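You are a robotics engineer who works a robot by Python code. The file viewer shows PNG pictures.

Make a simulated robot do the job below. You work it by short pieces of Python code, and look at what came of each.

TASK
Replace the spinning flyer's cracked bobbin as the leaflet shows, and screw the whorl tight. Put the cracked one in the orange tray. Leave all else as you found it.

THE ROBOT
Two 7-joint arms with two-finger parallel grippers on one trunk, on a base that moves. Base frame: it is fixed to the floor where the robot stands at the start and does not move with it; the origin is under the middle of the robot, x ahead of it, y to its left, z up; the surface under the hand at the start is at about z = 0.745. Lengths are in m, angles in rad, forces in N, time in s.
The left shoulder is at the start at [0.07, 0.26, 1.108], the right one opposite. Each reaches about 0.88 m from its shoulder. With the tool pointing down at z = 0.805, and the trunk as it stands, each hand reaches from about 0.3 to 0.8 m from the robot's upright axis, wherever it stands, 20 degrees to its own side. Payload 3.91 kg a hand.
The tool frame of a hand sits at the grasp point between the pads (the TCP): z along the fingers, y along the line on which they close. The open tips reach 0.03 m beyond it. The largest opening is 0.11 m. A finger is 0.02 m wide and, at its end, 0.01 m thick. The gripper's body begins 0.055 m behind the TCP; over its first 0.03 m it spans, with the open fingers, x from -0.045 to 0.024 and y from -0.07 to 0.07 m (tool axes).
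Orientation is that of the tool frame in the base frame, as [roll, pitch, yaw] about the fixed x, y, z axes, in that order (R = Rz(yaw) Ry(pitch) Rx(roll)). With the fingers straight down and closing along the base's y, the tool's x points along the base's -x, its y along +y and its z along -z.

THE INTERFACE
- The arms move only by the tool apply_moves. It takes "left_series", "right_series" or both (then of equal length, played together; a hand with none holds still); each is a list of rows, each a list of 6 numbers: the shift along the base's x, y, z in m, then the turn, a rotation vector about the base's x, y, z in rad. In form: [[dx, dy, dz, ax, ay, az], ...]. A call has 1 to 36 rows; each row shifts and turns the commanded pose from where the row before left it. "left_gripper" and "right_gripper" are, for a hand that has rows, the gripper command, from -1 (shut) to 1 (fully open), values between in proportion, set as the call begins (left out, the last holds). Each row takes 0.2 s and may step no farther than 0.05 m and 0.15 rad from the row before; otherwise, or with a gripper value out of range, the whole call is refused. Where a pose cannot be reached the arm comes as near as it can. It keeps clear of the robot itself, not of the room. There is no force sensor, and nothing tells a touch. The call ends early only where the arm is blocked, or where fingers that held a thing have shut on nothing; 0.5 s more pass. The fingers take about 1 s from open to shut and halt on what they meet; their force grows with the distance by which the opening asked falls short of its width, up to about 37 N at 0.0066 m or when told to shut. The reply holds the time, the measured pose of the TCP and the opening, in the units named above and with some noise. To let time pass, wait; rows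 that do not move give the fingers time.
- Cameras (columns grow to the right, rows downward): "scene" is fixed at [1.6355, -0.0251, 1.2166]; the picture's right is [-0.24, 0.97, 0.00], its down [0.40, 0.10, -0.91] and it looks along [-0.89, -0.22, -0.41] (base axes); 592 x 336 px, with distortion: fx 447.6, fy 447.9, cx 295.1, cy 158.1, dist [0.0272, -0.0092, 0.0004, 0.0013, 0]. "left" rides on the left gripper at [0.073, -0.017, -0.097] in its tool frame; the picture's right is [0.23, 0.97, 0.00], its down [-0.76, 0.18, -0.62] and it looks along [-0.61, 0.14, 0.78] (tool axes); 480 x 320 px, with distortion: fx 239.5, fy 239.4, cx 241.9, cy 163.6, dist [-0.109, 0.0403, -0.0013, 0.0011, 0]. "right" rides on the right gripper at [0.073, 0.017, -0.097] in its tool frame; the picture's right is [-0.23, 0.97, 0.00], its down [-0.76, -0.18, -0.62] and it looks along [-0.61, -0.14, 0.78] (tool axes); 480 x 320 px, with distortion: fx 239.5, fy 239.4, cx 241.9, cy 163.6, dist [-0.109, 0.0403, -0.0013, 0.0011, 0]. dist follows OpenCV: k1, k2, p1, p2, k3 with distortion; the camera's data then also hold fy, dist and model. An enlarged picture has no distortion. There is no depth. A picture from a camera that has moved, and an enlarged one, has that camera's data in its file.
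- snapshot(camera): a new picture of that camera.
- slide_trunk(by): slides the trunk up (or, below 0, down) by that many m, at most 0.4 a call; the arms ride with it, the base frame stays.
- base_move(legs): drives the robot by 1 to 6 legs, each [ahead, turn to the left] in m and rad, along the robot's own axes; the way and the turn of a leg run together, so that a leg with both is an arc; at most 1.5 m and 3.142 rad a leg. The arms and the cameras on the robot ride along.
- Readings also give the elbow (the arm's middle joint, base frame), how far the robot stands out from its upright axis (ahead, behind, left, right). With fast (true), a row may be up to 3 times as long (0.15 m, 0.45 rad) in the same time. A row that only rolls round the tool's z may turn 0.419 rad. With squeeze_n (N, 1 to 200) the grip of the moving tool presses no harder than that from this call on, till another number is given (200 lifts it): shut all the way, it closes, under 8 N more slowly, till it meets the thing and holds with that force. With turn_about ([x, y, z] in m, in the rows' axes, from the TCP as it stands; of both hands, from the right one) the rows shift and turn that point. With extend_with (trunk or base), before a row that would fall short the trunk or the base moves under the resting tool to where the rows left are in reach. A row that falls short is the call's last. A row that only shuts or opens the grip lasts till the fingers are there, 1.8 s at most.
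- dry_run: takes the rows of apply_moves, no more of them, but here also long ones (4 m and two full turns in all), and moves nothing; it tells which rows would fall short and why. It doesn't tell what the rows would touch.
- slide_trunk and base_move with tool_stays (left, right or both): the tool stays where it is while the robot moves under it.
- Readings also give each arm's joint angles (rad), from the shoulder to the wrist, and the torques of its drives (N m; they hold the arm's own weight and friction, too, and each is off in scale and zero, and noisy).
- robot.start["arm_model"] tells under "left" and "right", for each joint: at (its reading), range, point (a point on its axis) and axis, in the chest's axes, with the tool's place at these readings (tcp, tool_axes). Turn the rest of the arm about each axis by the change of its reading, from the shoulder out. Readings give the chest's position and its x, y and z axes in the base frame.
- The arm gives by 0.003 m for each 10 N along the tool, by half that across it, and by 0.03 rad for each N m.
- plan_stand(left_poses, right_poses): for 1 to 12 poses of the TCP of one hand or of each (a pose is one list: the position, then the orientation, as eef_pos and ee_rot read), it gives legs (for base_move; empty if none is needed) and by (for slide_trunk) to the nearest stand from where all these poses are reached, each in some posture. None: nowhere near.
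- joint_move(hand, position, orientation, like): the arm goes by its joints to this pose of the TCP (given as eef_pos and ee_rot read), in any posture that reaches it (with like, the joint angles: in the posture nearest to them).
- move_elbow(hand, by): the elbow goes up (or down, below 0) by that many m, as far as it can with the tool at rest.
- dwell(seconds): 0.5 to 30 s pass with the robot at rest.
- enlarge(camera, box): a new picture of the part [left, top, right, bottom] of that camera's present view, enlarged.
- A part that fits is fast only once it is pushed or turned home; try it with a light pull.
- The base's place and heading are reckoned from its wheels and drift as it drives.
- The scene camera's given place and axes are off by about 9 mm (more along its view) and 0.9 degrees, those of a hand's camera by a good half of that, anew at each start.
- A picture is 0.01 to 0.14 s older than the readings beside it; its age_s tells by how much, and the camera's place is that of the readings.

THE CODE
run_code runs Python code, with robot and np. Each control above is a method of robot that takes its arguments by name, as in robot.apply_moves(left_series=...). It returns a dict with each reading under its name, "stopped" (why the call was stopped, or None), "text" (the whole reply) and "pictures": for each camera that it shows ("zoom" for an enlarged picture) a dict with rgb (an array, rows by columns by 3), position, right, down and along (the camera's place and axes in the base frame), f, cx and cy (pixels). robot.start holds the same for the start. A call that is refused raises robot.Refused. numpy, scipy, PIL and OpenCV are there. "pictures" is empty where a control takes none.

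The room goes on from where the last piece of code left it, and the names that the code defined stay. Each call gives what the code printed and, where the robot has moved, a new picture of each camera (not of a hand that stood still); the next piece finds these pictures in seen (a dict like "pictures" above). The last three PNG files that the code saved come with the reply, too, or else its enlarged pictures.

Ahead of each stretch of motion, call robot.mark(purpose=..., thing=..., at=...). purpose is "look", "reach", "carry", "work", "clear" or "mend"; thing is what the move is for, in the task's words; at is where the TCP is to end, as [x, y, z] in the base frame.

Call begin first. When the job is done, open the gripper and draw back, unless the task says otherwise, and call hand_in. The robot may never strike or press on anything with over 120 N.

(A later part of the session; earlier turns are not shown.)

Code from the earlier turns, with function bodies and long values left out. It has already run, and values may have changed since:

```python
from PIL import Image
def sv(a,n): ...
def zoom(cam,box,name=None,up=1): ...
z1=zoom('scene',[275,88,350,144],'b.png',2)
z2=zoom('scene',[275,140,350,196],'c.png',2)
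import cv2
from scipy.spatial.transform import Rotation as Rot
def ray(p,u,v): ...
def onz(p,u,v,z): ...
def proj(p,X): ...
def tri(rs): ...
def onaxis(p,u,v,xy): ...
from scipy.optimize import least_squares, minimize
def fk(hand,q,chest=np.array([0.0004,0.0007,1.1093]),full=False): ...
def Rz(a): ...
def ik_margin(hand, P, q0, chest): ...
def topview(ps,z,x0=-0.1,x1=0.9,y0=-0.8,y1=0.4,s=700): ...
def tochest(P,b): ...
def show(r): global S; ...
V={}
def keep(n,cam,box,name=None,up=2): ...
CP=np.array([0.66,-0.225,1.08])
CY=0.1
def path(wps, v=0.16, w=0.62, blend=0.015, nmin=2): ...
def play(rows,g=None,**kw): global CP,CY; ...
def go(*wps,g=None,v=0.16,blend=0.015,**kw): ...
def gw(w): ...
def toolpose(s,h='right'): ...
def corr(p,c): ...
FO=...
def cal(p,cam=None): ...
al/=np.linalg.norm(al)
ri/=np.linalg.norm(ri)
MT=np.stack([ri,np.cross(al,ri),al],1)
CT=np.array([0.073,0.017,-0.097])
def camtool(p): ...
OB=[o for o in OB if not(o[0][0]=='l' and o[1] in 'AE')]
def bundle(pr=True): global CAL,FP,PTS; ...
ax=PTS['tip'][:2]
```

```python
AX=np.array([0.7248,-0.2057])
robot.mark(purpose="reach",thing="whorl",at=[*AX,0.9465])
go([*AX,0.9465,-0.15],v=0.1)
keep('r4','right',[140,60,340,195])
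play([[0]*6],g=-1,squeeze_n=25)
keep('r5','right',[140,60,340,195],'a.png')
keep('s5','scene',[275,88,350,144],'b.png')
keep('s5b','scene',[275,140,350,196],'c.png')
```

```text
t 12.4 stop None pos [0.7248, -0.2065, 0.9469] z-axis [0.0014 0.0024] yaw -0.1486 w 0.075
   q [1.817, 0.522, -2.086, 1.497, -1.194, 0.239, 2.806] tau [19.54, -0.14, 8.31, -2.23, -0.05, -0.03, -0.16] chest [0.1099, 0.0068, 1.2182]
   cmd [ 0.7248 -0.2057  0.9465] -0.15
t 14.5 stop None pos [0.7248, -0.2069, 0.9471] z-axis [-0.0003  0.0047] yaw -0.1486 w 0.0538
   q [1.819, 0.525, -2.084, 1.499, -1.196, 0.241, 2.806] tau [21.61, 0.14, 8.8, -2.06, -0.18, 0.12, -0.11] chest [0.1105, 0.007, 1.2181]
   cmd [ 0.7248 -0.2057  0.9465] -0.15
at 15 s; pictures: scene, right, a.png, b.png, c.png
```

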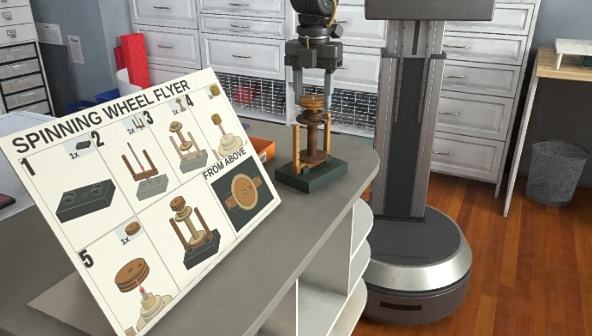

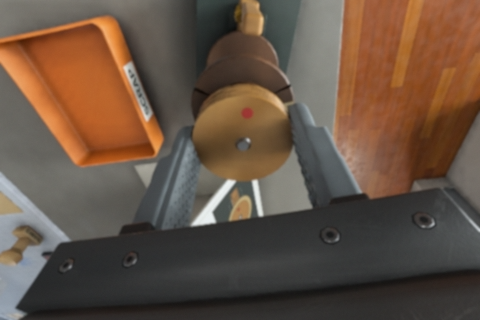

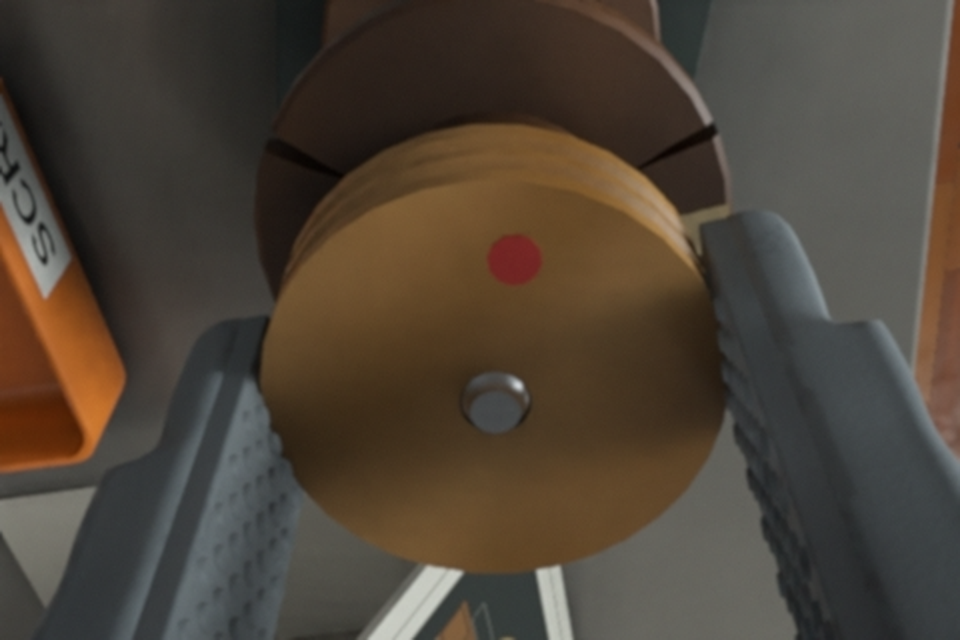

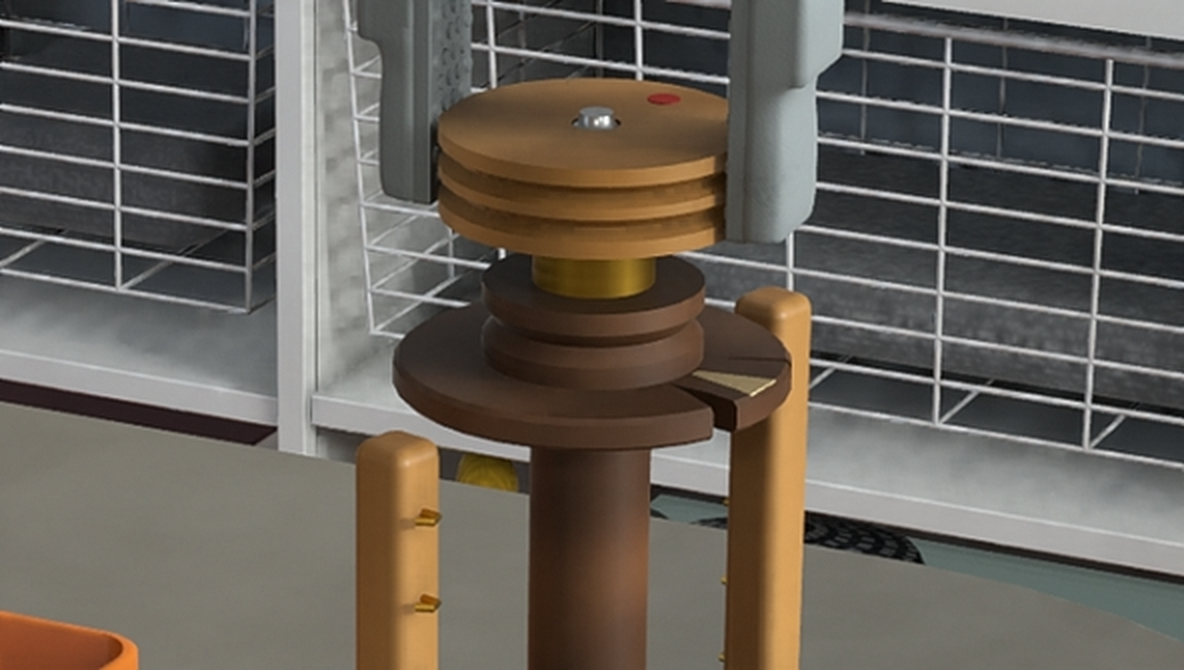

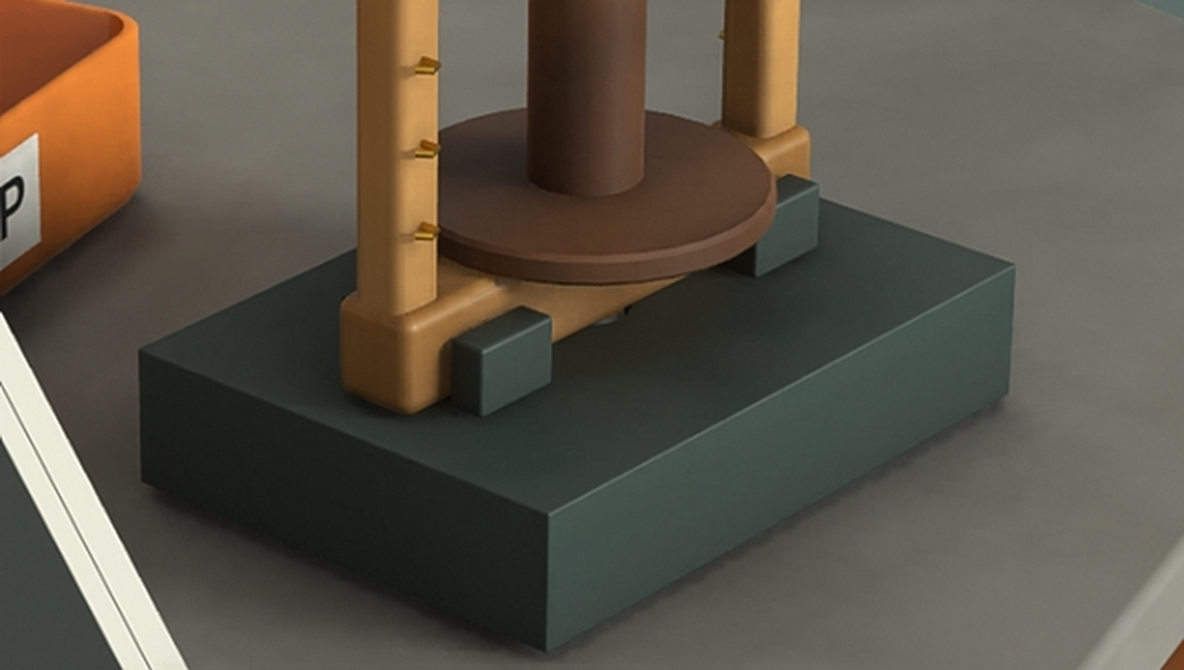

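```python
def dot(p):
    a=p['rgb'].astype(float); m=((a[...,0]>2.3*a[...,1])&(a[...,0]>70)&(a[...,2]>0.7*a[...,1])).astype(np.uint8)
    n,l,st,c=cv2.connectedComponentsWithStats(m); 
    if n<2: return None
    i=1+np.argmax(st[1:,4]); return c[i]
def look(n):
    a=keep('r'+n,'right',[140,60,340,195]); b=keep('s'+n,'scene',[275,88,350,144]); c=keep('s'+n+'b','scene',[275,140,350,196]); d=keep('l'+n,'left',[0,50,135,150])
    im=np.zeros((670,1072,3),np.uint8); im[:335,:592]=b['rgb']; im[335:,:592]=c['rgb']; im[:320,592:]=a['rgb']; im[335:655,592:]=d['rgb']
    Image.fromarray(im).resize((1608,1005),Image.LANCZOS).save('a.png'); print('dot',dot(a))
print(dot(V['r5']))
robot.mark(purpose="work",thing="whorl",at=[*AX,0.9465])
play([[0,0.0003,-0.0002,0,0,0.07],[0,0.0003,0,0,0,0.07],[0,0,0,0,0,0.07]])
look('6')
```

```text
[256.8482 129.5593]
t 15.4 stop None pos [0.7251, -0.206, 0.9472] z-axis [-0.001  -0.0006] yaw 0.0506 w 0.0538
   q [1.827, 0.515, -2.105, 1.497, -1.182, 0.251, 2.615] tau [21.77, -1.17, 8.84, -2.72, 0.06, 0.05, -0.36] chest [0.1101, 0.0068, 1.2181]
   cmd [ 0.7248 -0.2051  0.9463] 0.06
dot [256.8116 129.5332]
at 15 s; pictures: scene, right, a.png
```

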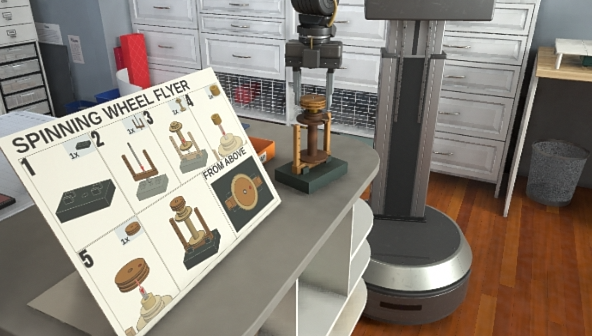

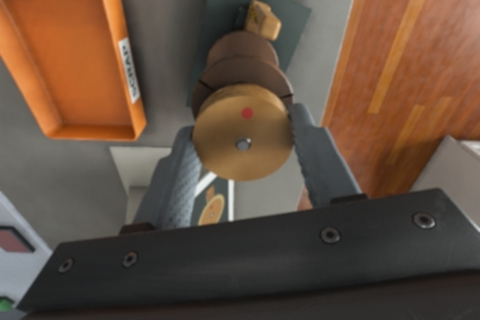

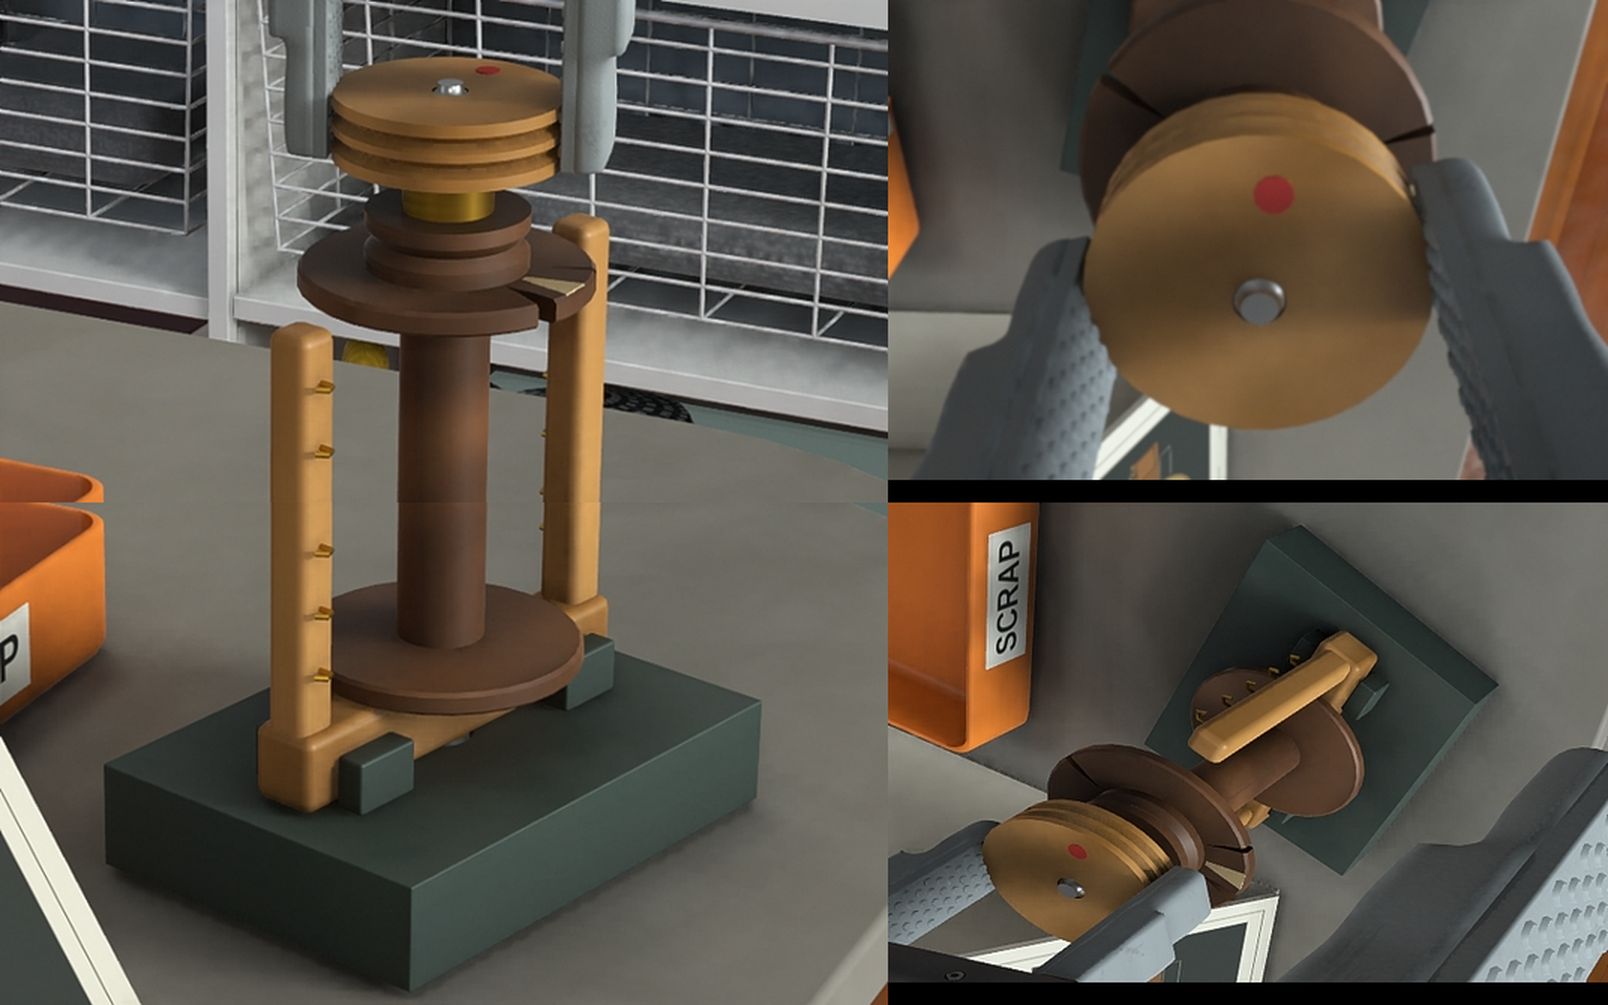

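```python
play([[0,0,0,0,0,0.1],[0,0,0,0,0,0.14],[0,0,0,0,0,0.1]])
look('7')
```

```text
t 16.5 stop None pos [0.7252, -0.2041, 0.9462] z-axis [ 0.0014 -0.0033] yaw 0.3986 w 0.0538
   q [1.854, 0.499, -2.162, 1.51, -1.133, 0.271, 2.29] tau [21.67, -1.04, 7.76, -2.49, -0.26, 0.17, -0.11] chest [0.1102, 0.0069, 1.2182]
   cmd [ 0.7248 -0.2051  0.9463] 0.4
dot [256.793 129.978]
at 17 s; pictures: scene, right, a.png
```

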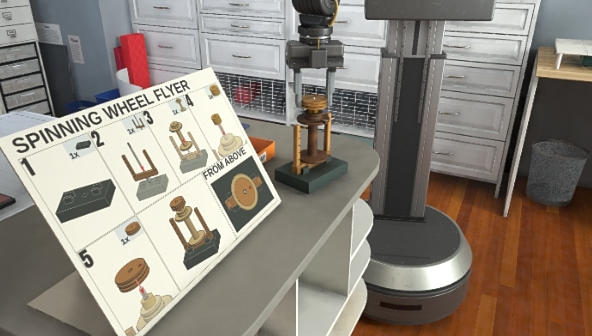

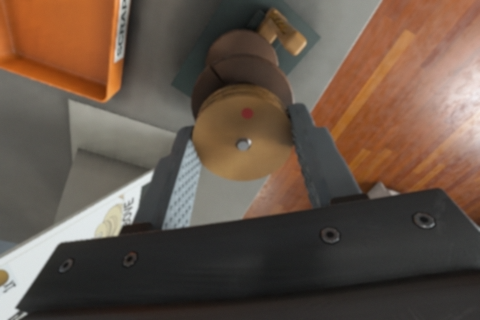

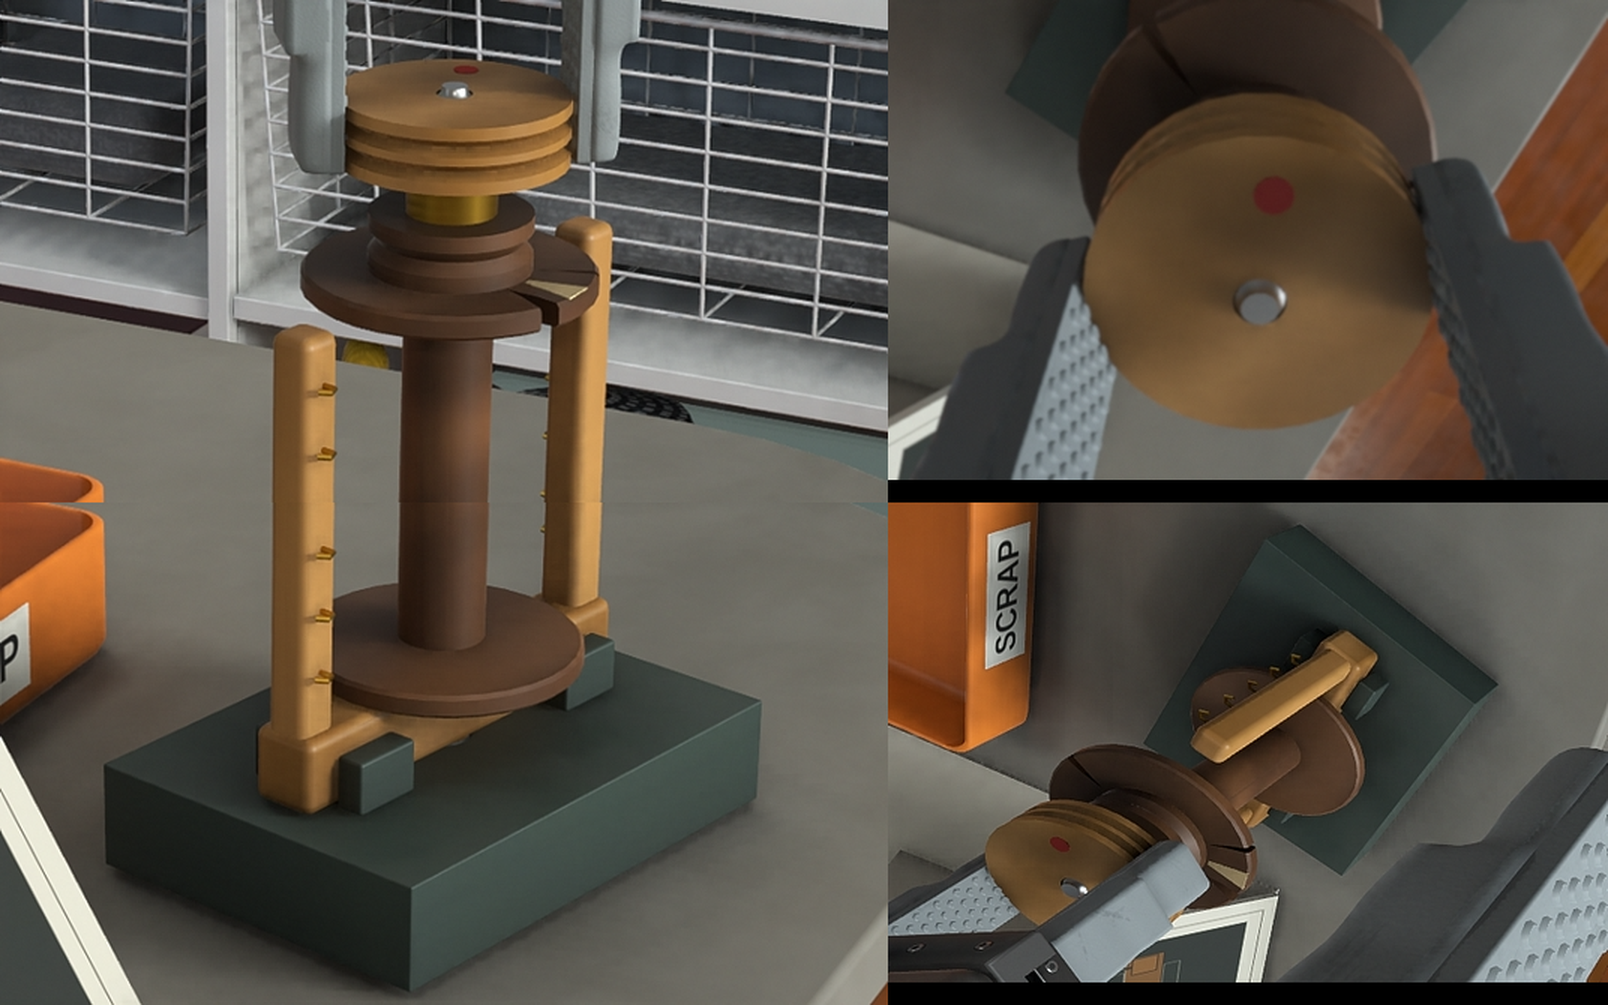

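```python
def rollrows(a,dz=0,m=0.38,dxy=(0,0)):
    n=2
    while True:
        k=np.arange(n); pr=np.minimum(1,np.minimum((k+1)/2.6,(n-k)/2.6))
        if abs(a)*pr.max()/pr.sum()<=m: break
        n+=1
    pr=pr/pr.sum(); return [[float(dxy[0]*p),float(dxy[1]*p),float(dz*p),0,0,float(a*p)] for p in pr]
print(robot.dry_run(right_series=rollrows(5.1,0.002))['text'])
try: play(rollrows(2.7,0.0012,dxy=(0,-0.0005)))
except robot.Refused as e: print('refused',e)
look('8')
```

```text
every row is in reach
t 18.7 stop None pos [0.7239, -0.2055, 0.9478] z-axis [-0.0001 -0.0026] yaw 3.1066 w 0.0541
   q [1.88, 0.489, -2.215, 1.52, -1.093, 0.293, -0.398] tau [22.28, -1.01, 8.48, -3.41, 0.1, 0.0, -0.13] chest [0.1102, 0.0069, 1.2177]
   cmd [ 0.7248 -0.2056  0.9475] 3.1
dot [256.0251 129.4906]
at 19 s; pictures: scene, right, a.png
```

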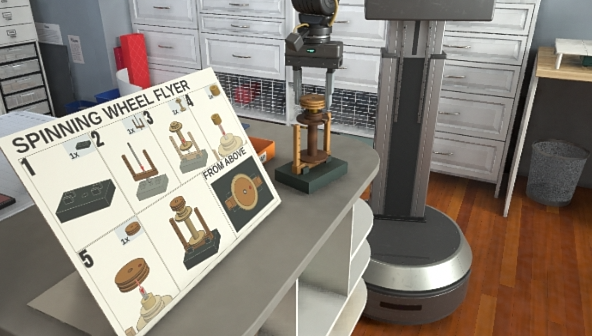

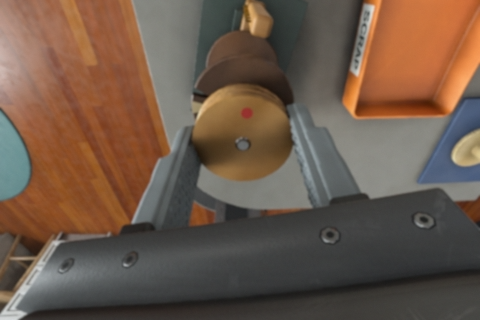

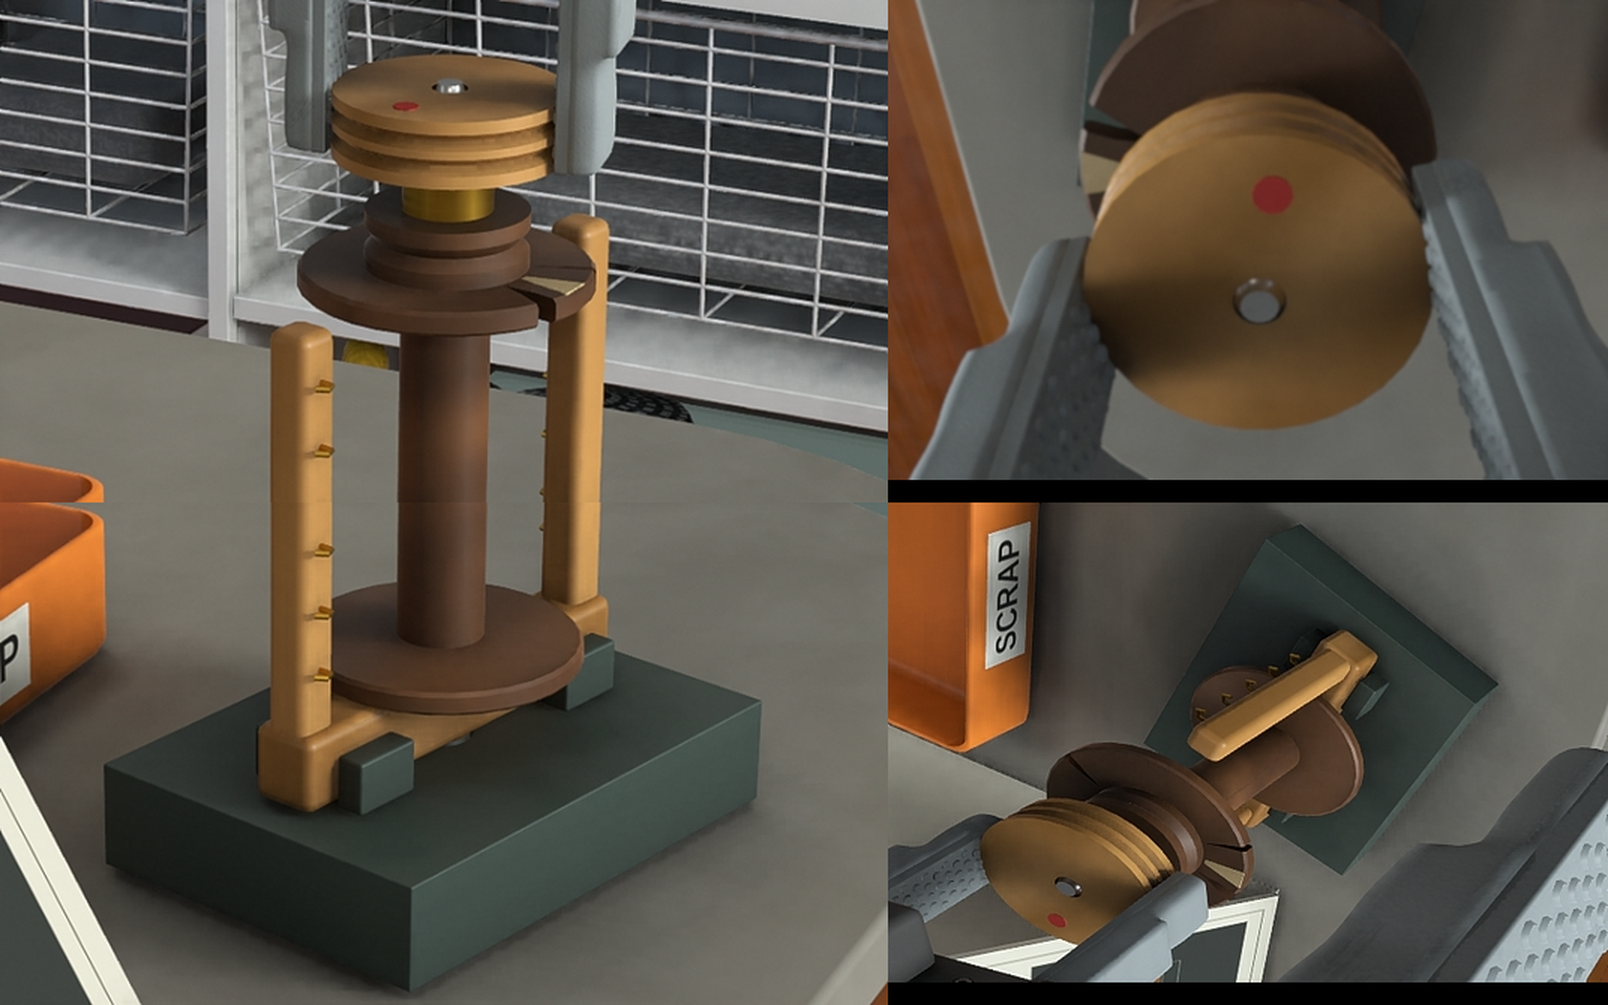

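```python
keep('r8c','right',[330,0,480,190],'b.png')
play(rollrows(2.45,0.0009))
look('9')
```

```text
t 21.0 stop None pos [0.725, -0.2059, 0.9488] z-axis [0.001  0.0026] yaw -0.7296 w 0.0541
   q [1.908, 0.476, -2.271, 1.532, -1.04, 0.319, -2.824] tau [21.75, -0.51, 7.68, -2.2, -0.16, 0.05, -0.16] chest [0.1104, 0.0069, 1.2176]
   cmd [ 0.7248 -0.2056  0.9484] 5.55
dot [255.6235 129.4218]
at 21 s; pictures: scene, right, b.png, a.png
```

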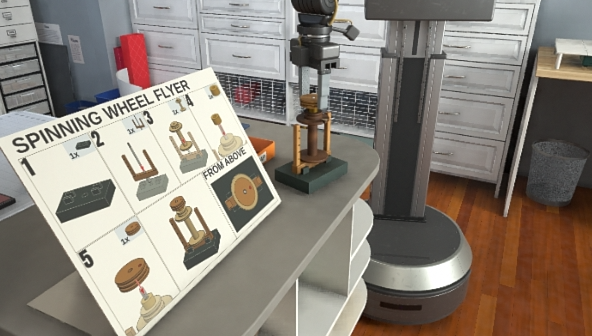

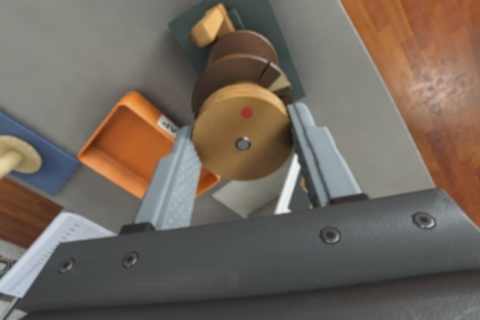

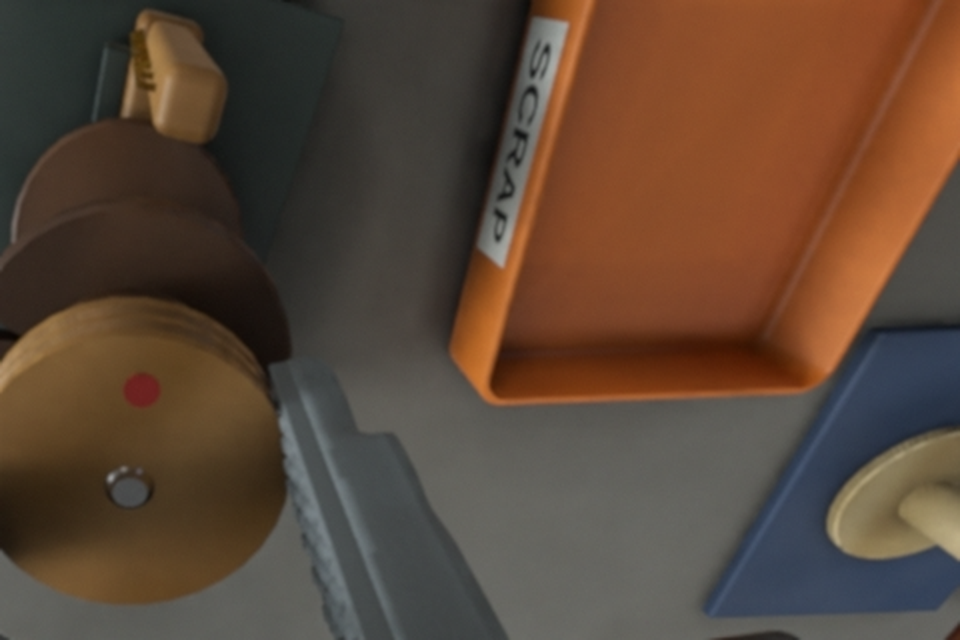

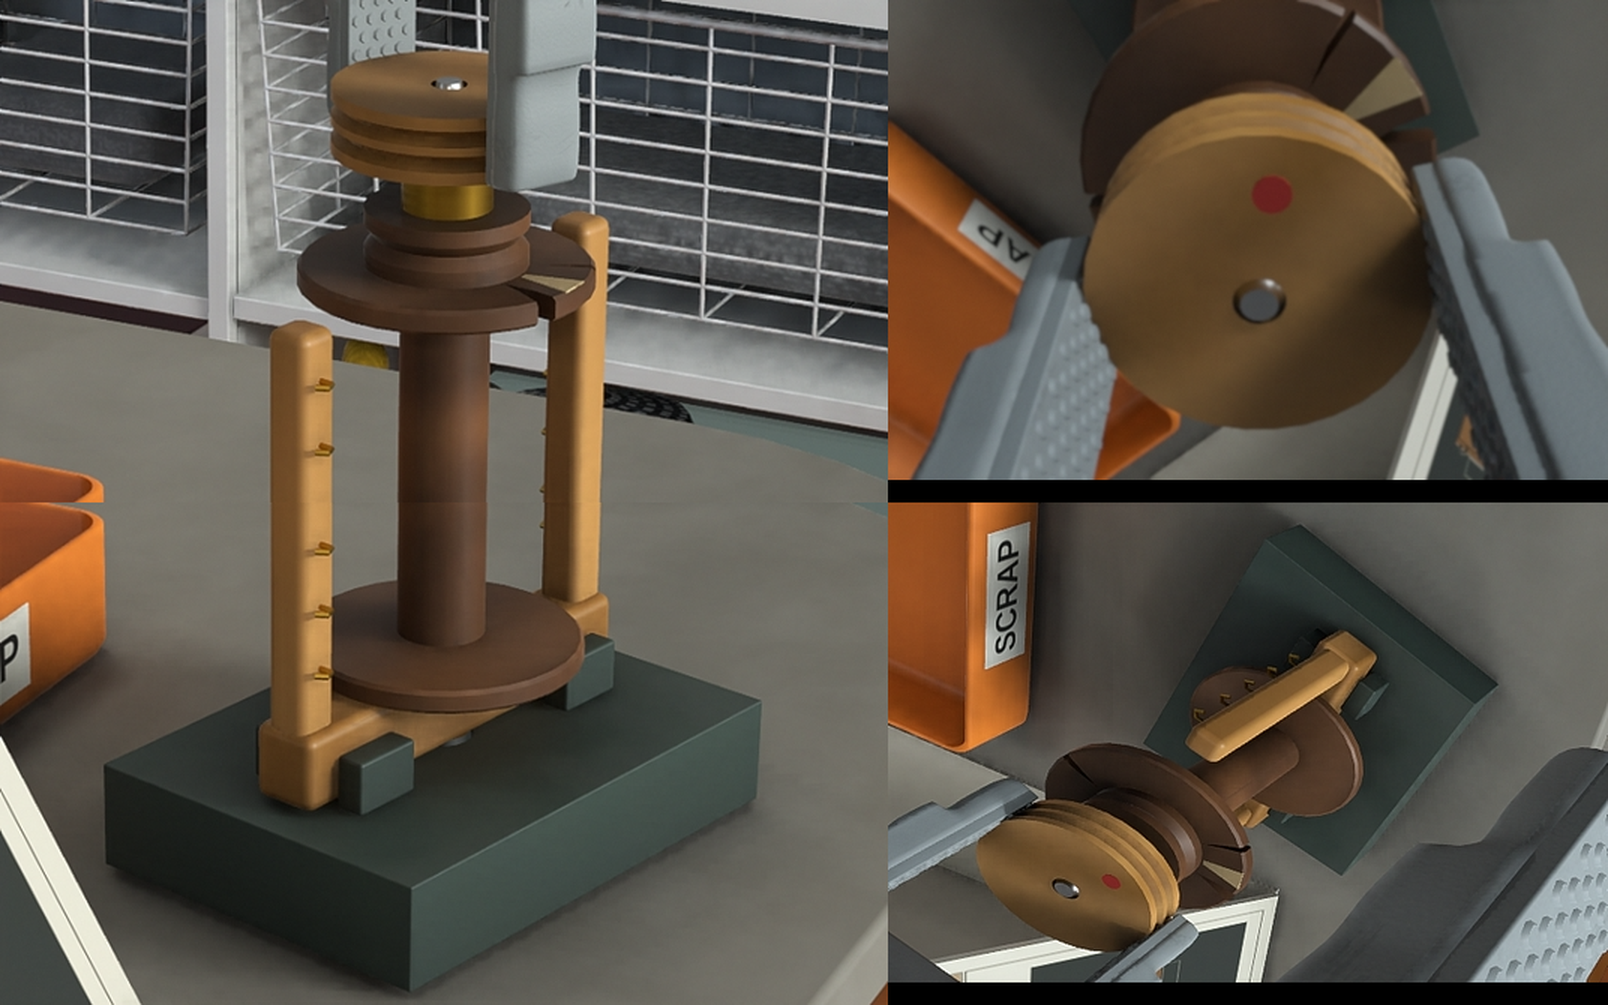

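```python
def shift(ref,img,box,m=14):
    x0,y0,x1,y1=box; k=4
    T=cv2.resize(ref[y0:y1,x0:x1],None,fx=k,fy=k,interpolation=cv2.INTER_CUBIC); I=cv2.resize(img[y0-m:y1+m,x0-m:x1+m],None,fx=k,fy=k,interpolation=cv2.INTER_CUBIC)
    r=cv2.matchTemplate(I,T,cv2.TM_CCOEFF_NORMED); _,mx,_,l=cv2.minMaxLoc(r); return (l[0]/k-m),(l[1]/k-m),round(mx,2)
def flyer(n=None):
    a=V['s'+n]['rgb'] if n else zoom('scene',[275,88,350,144])['rgb']; b=V['s'+n+'b']['rgb'] if n else zoom('scene',[275,140,350,196])['rgb']
    s=shift(z1['rgb'],a,(182,212,224,312)); t=shift(z2['rgb'],b,(470,115,525,205)); u=shift(z2['rgb'],b,(55,160,100,250))
    print('flyer side/up mm',round(s[0]*0.35,2),round(-s[1]*0.365,2),s[2],'stand px',t,u); return -s[1]*0.365
for n in '56789': flyer(n)
keep('r9c','right',[0,90,150,230],'b.png')
TOT=5.7; PIT=0.00125
def zwh(): return 0.9465+TOT/(2*np.pi)*PIT
def regrip(yaw,z,sq=25):
    robot.mark(purpose="reach",thing="whorl",at=[*AX,z])
    play([[0]*6],g=gw(0.068))
    play(rollrows(yaw-CY,z-CP[2],m=0.41))
    play([[0]*6],g=-1,squeeze_n=sq)
regrip(-0.15,zwh())
flyer()
robot.mark(purpose="work",thing="whorl",at=[*AX,zwh()+0.003])
play(rollrows(5.7,0.0028,m=0.41)); TOT+=5.7
look('10'); flyer('10')
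```

```text
flyer side/up mm -0.44 0.27 0.98 stand px (0.0, 0.0, 0.99) (0.0, 0.0, 0.99)
flyer side/up mm 0.44 0.46 0.97 stand px (0.0, 0.0, 0.99) (0.0, 0.0, 0.99)
flyer side/up mm 0.96 -0.09 0.98 stand px (0.0, 0.0, 0.99) (0.0, 0.0, 0.99)
flyer side/up mm 0.35 0.64 0.97 stand px (0.0, 0.0, 0.99) (0.0, 0.0, 0.99)
flyer side/up mm 0.35 0.91 0.96 stand px (0.0, 0.0, 0.98) (0.0, 0.0, 0.99)
t 21.9 stop None pos [0.7254, -0.2052, 0.9495] z-axis [0.001  0.0026] yaw -0.7286 w 0.068
   q [1.911, 0.476, -2.271, 1.531, -1.04, 0.323, -2.826] tau [19.39, -1.19, 7.72, -2.71, -0.05, 0.03, -0.08] chest [0.1102, 0.007, 1.2176]
   cmd [ 0.7248 -0.2056  0.9484] 5.55
t 25.7 stop None pos [0.7249, -0.2065, 0.948] z-axis [-0.0015 -0.0034] yaw -0.1536 w 0.068
   q [1.765, 0.538, -1.979, 1.473, -1.285, 0.197, 2.773] tau [20.15, -0.05, 8.72, -1.5, -0.09, -0.02, -0.16] chest [0.1098, 0.0062, 1.2189]
   cmd [ 0.7248 -0.2056  0.9476] -0.15
t 27.2 stop None pos [0.7249, -0.2067, 0.9481] z-axis [-0.0024 -0.0023] yaw -0.1536 w 0.0542
   q [1.765, 0.538, -1.977, 1.471, -1.286, 0.197, 2.772] tau [21.26, 0.45, 8.87, -2.22, -0.18, 0.07, -0.16] chest [0.1098, 0.0062, 1.2188]
   cmd [ 0.7248 -0.2056  0.9476] -0.15
flyer side/up mm 0.0 -0.0 0.98 stand px (0.0, 0.0, 0.99) (0.0, 0.0, 0.99)
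t 30.9 stop None pos [0.7253, -0.2048, 0.9483] z-axis [-0.001  -0.0026] yaw -0.7336 w 0.0542
   q [1.911, 0.469, -2.279, 1.529, -1.035, 0.323, -2.819] tau [22.26, -1.13, 7.99, -3.33, -0.17, 0.07, -0.19] chest [0.1099, 0.0073, 1.2184]
   cmd [ 0.7248 -0.2056  0.9504] 5.55
dot [299.9246 145.0687]
flyer side/up mm 0.09 0.55 0.97 stand px (0.0, 0.0, 0.98) (0.0, 0.0, 0.99)
at 31 s; pictures: scene, b.png, a.png
```

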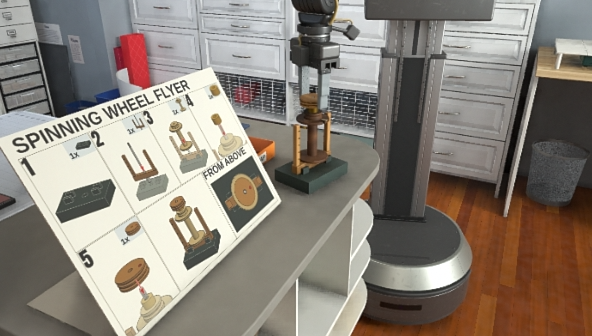

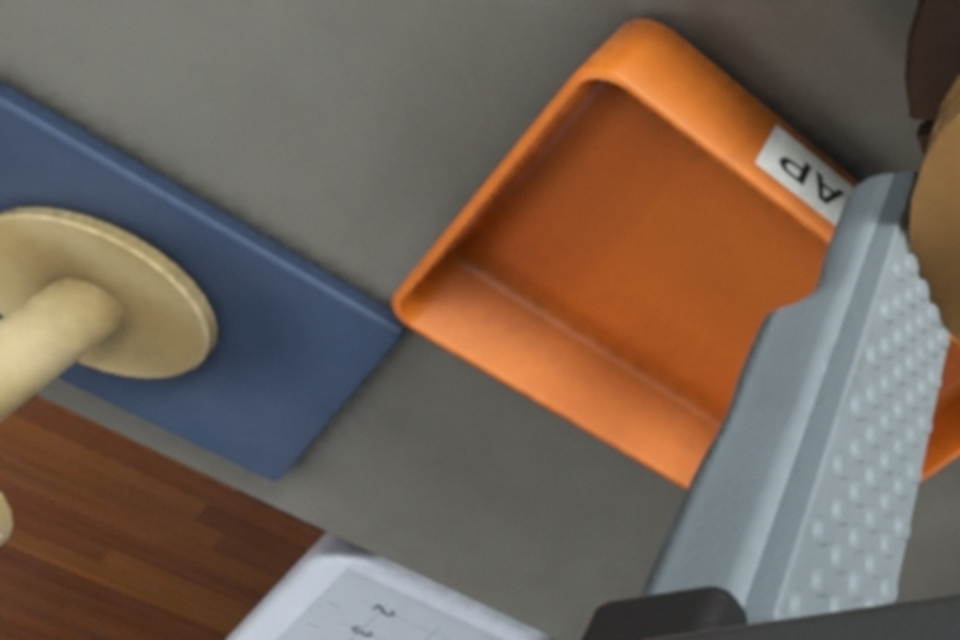

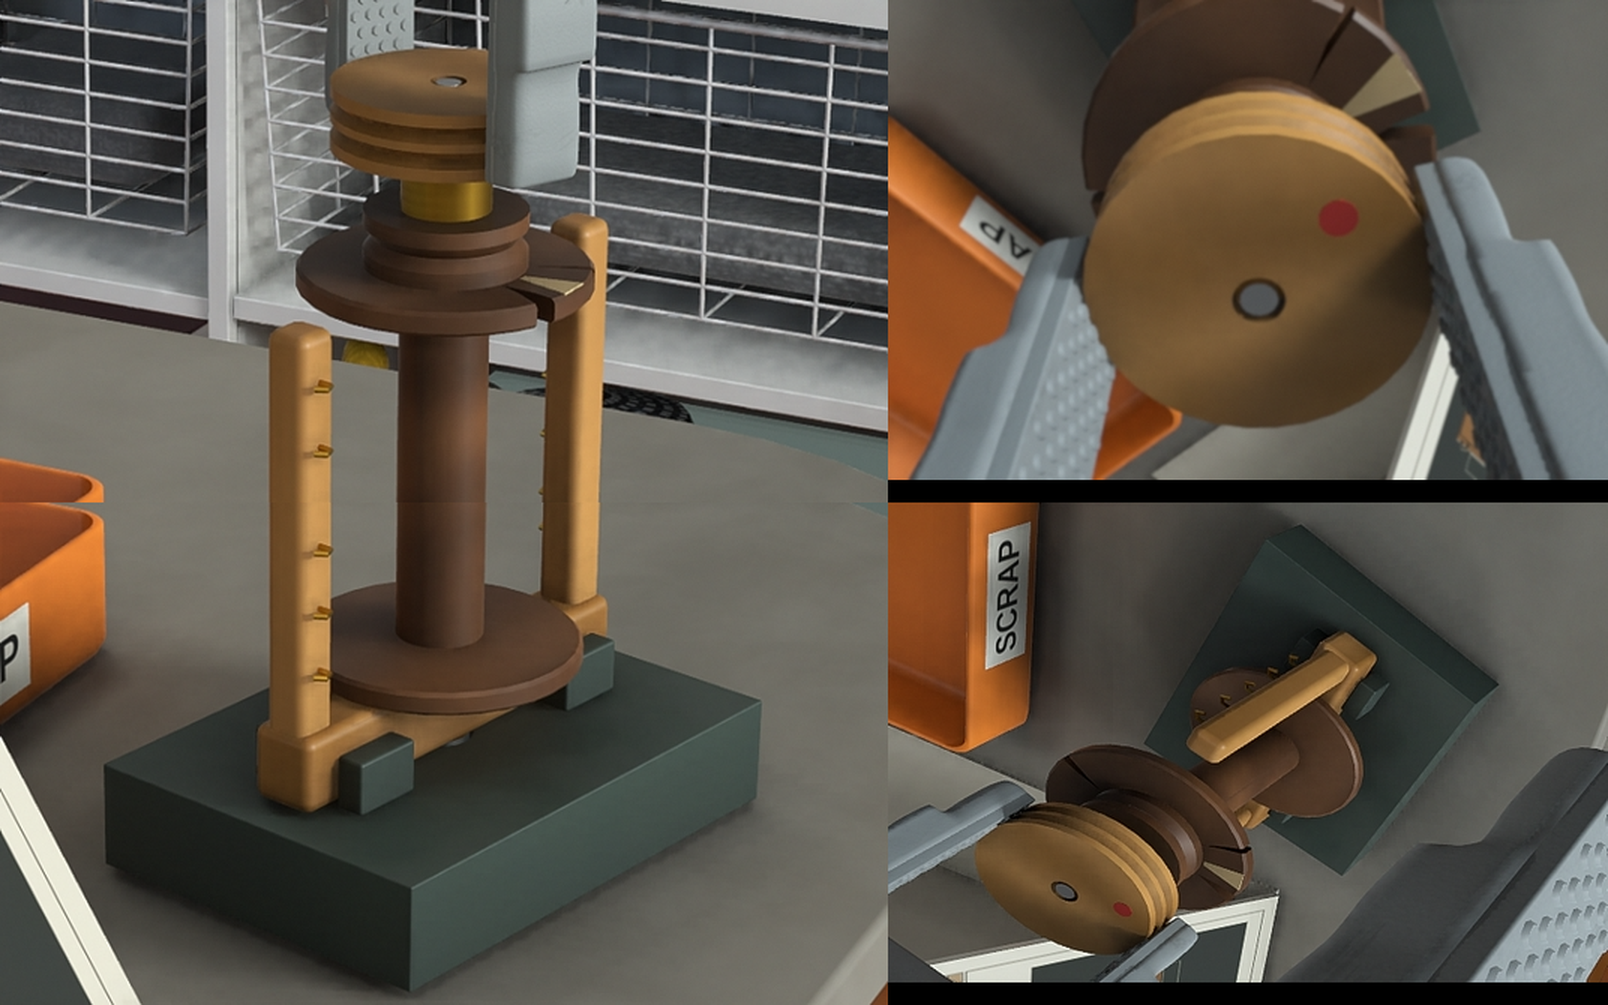

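```python
def stroke():
    global TOT
    regrip(-0.2,zwh())
    robot.mark(purpose="work",thing="whorl",at=[*AX,zwh()+0.0038])
    play(rollrows(5.8,0.0038,m=0.41)); TOT+=5.8
stroke(); look('11'); flyer('11'); print(TOT/2/np.pi)
```

```text
t 32.2 stop None pos [0.7263, -0.2042, 0.9503] z-axis [-0.0023 -0.0041] yaw -0.7336 w 0.0681
   q [1.913, 0.468, -2.279, 1.529, -1.038, 0.326, -2.819] tau [20.09, -0.4, 7.24, -2.22, -0.09, 0.04, -0.04] chest [0.1094, 0.0071, 1.2188]
   cmd [ 0.7248 -0.2056  0.9504] 5.55
t 35.9 stop None pos [0.7248, -0.2055, 0.9483] z-axis [-0.0005 -0.0025] yaw -0.2006 w 0.0681
   q [1.765, 0.538, -1.97, 1.478, -1.29, 0.192, 2.827] tau [20.11, -0.59, 8.39, -1.76, -0.08, 0.05, -0.12] chest [0.1094, 0.0071, 1.2191]
   cmd [ 0.7248 -0.2056  0.9488] -0.2
t 37.6 stop None pos [0.7242, -0.2056, 0.9467] z-axis [-0.0023 -0.0012] yaw -0.2026 w 0.0546
   q [1.763, 0.539, -1.97, 1.478, -1.29, 0.192, 2.826] tau [21.32, -0.37, 9.1, -2.04, -0.16, -0.05, -0.11] chest [0.1097, 0.0069, 1.2191]
   cmd [ 0.7248 -0.2056  0.9488] -0.2
t 41.2 stop None pos [0.7255, -0.2069, 0.9534] z-axis [0.001  0.0012] yaw -0.6796 w 0.0544
   q [1.923, 0.471, -2.286, 1.536, -1.03, 0.33, -2.869] tau [21.69, -0.96, 8.28, -3.44, -0.12, 0.07, -0.11] chest [0.1098, 0.0069, 1.2188]
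   cmd [ 0.7248 -0.2056  0.9526] 5.6
dot [319.3082 178.8931]
flyer side/up mm -0.35 3.38 0.92 stand px (0.0, 0.0, 0.98) (0.0, 0.0, 1.0)
2.7374650211805998
at 41 s; pictures: scene, right, a.png
```

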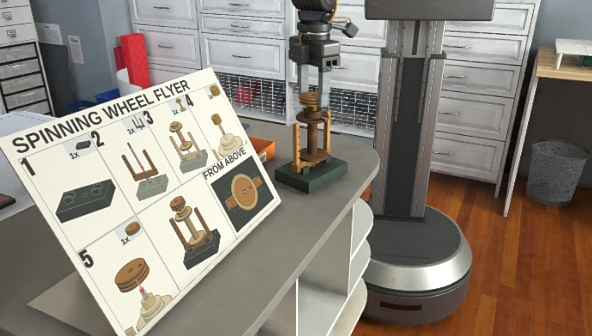

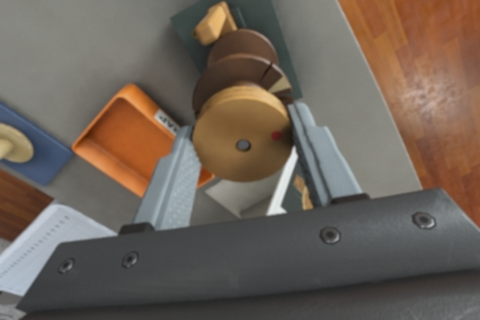

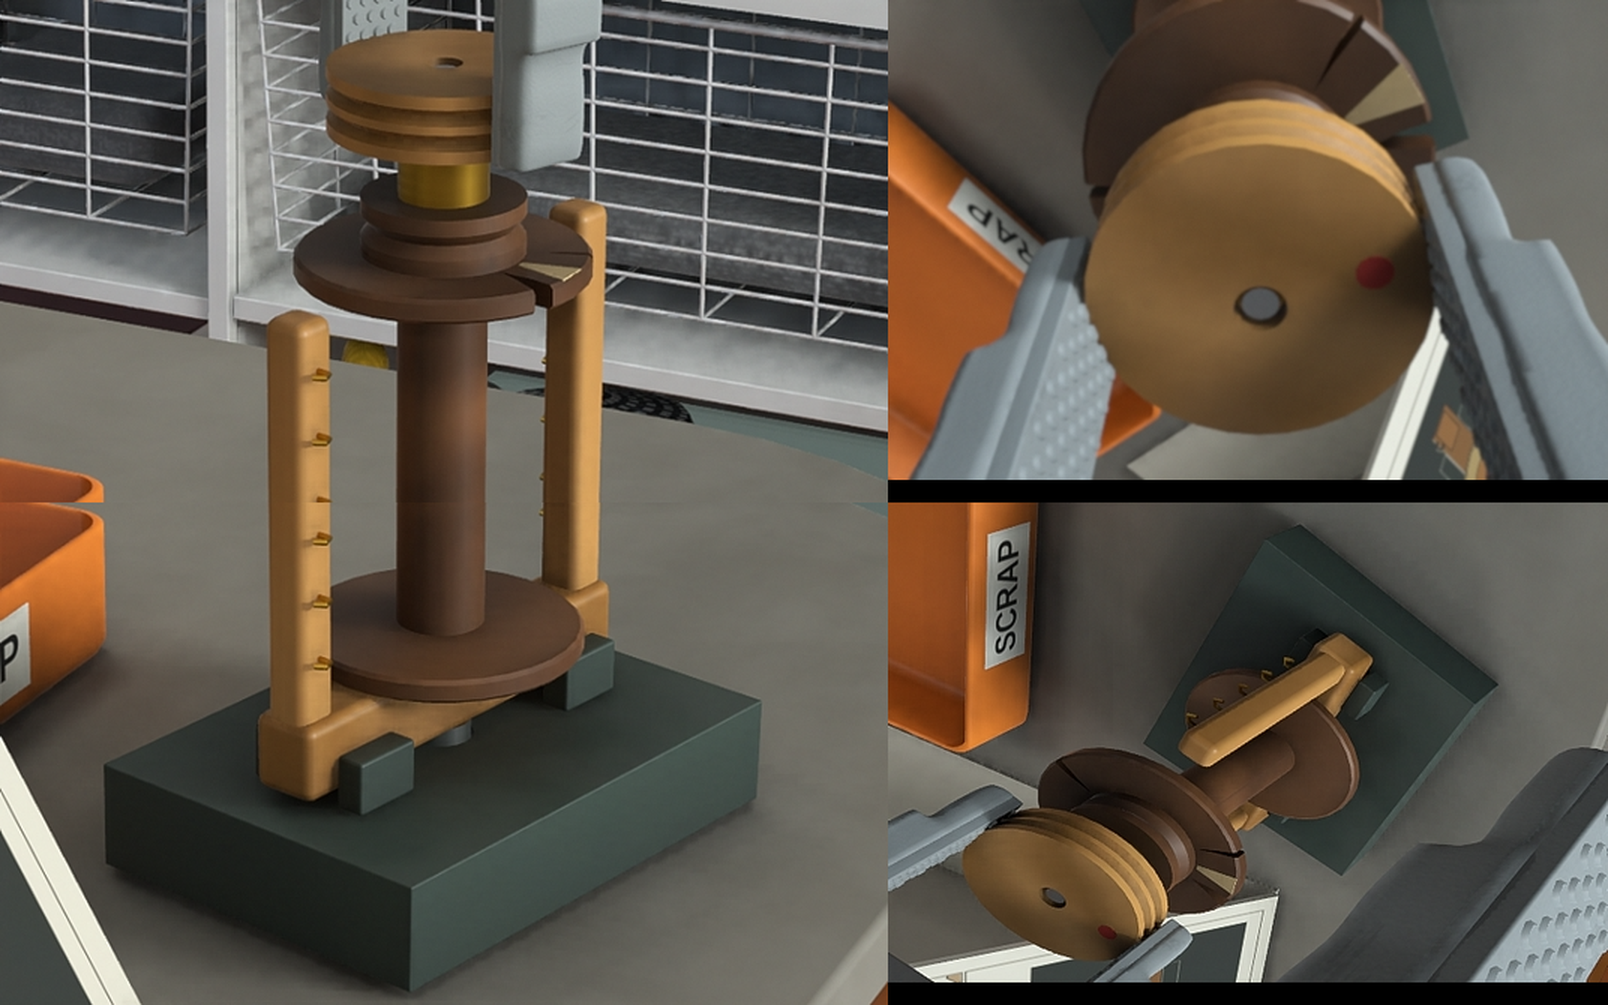

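```python
def stroke(up=0.0028):
    global TOT
    z=zwh()
    robot.mark(purpose="reach",thing="whorl",at=[*AX,z])
    play([[0,0,float(z-CP[2]),0,0,0]],g=gw(0.068))
    if S['right_grip_width']<0.064: play([[0]*6],g=gw(0.068))
    play(rollrows(-0.2-CY,0,m=0.41))
    play([[0]*6],g=-1,squeeze_n=25)
    robot.mark(purpose="work",thing="whorl",at=[*AX,z+up])
    play(rollrows(5.8,up,m=0.41)); TOT+=5.8
stroke(); look('12'); flyer('12'); print(TOT/2/np.pi)
```

```text
t 42.1 stop None pos [0.7232, -0.2061, 0.9514] z-axis [0.001  0.0012] yaw -0.6796 w 0.0683
   q [1.92, 0.473, -2.286, 1.538, -1.028, 0.326, -2.869] tau [19.52, -0.75, 7.3, -2.53, -0.1, 0.05, -0.12] chest [0.1096, 0.007, 1.2188]
   cmd [ 0.7248 -0.2056  0.9499] 5.6
t 46.1 stop None pos [0.7257, -0.2065, 0.9505] z-axis [ 0.0028 -0.0012] yaw -0.2016 w 0.0683
   q [1.756, 0.545, -1.941, 1.473, -1.314, 0.182, 2.819] tau [20.09, -0.65, 8.6, -1.46, 0.0, 0.05, -0.17] chest [0.1096, 0.007, 1.2186]
   cmd [ 0.7248 -0.2056  0.9499] -0.2
t 47.3 stop None pos [0.7256, -0.2063, 0.9503] z-axis [ 0.0009 -0.0008] yaw -0.2006 w 0.0538
   q [1.754, 0.543, -1.943, 1.47, -1.314, 0.183, 2.815] tau [19.82, -0.57, 8.43, -1.81, -0.1, 0.02, -0.13] chest [0.1093, 0.0071, 1.2186]
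   cmd [ 0.7248 -0.2056  0.9499] -0.2
t 50.9 stop None pos [0.7255, -0.2054, 0.952] z-axis [-0.0029 -0.0036] yaw -0.6806 w 0.0538
   q [1.916, 0.466, -2.278, 1.527, -1.044, 0.332, -2.873] tau [22.16, -1.23, 8.26, -2.87, 0.2, 0.04, -0.15] chest [0.1098, 0.0068, 1.219]
   cmd [ 0.7248 -0.2056  0.9527] 5.6
dot None
flyer side/up mm 0.88 0.82 0.96 stand px (0.0, 0.0, 0.98) (0.0, 0.0, 0.99)
3.660563691113593
at 51 s; pictures: scene, a.png
```

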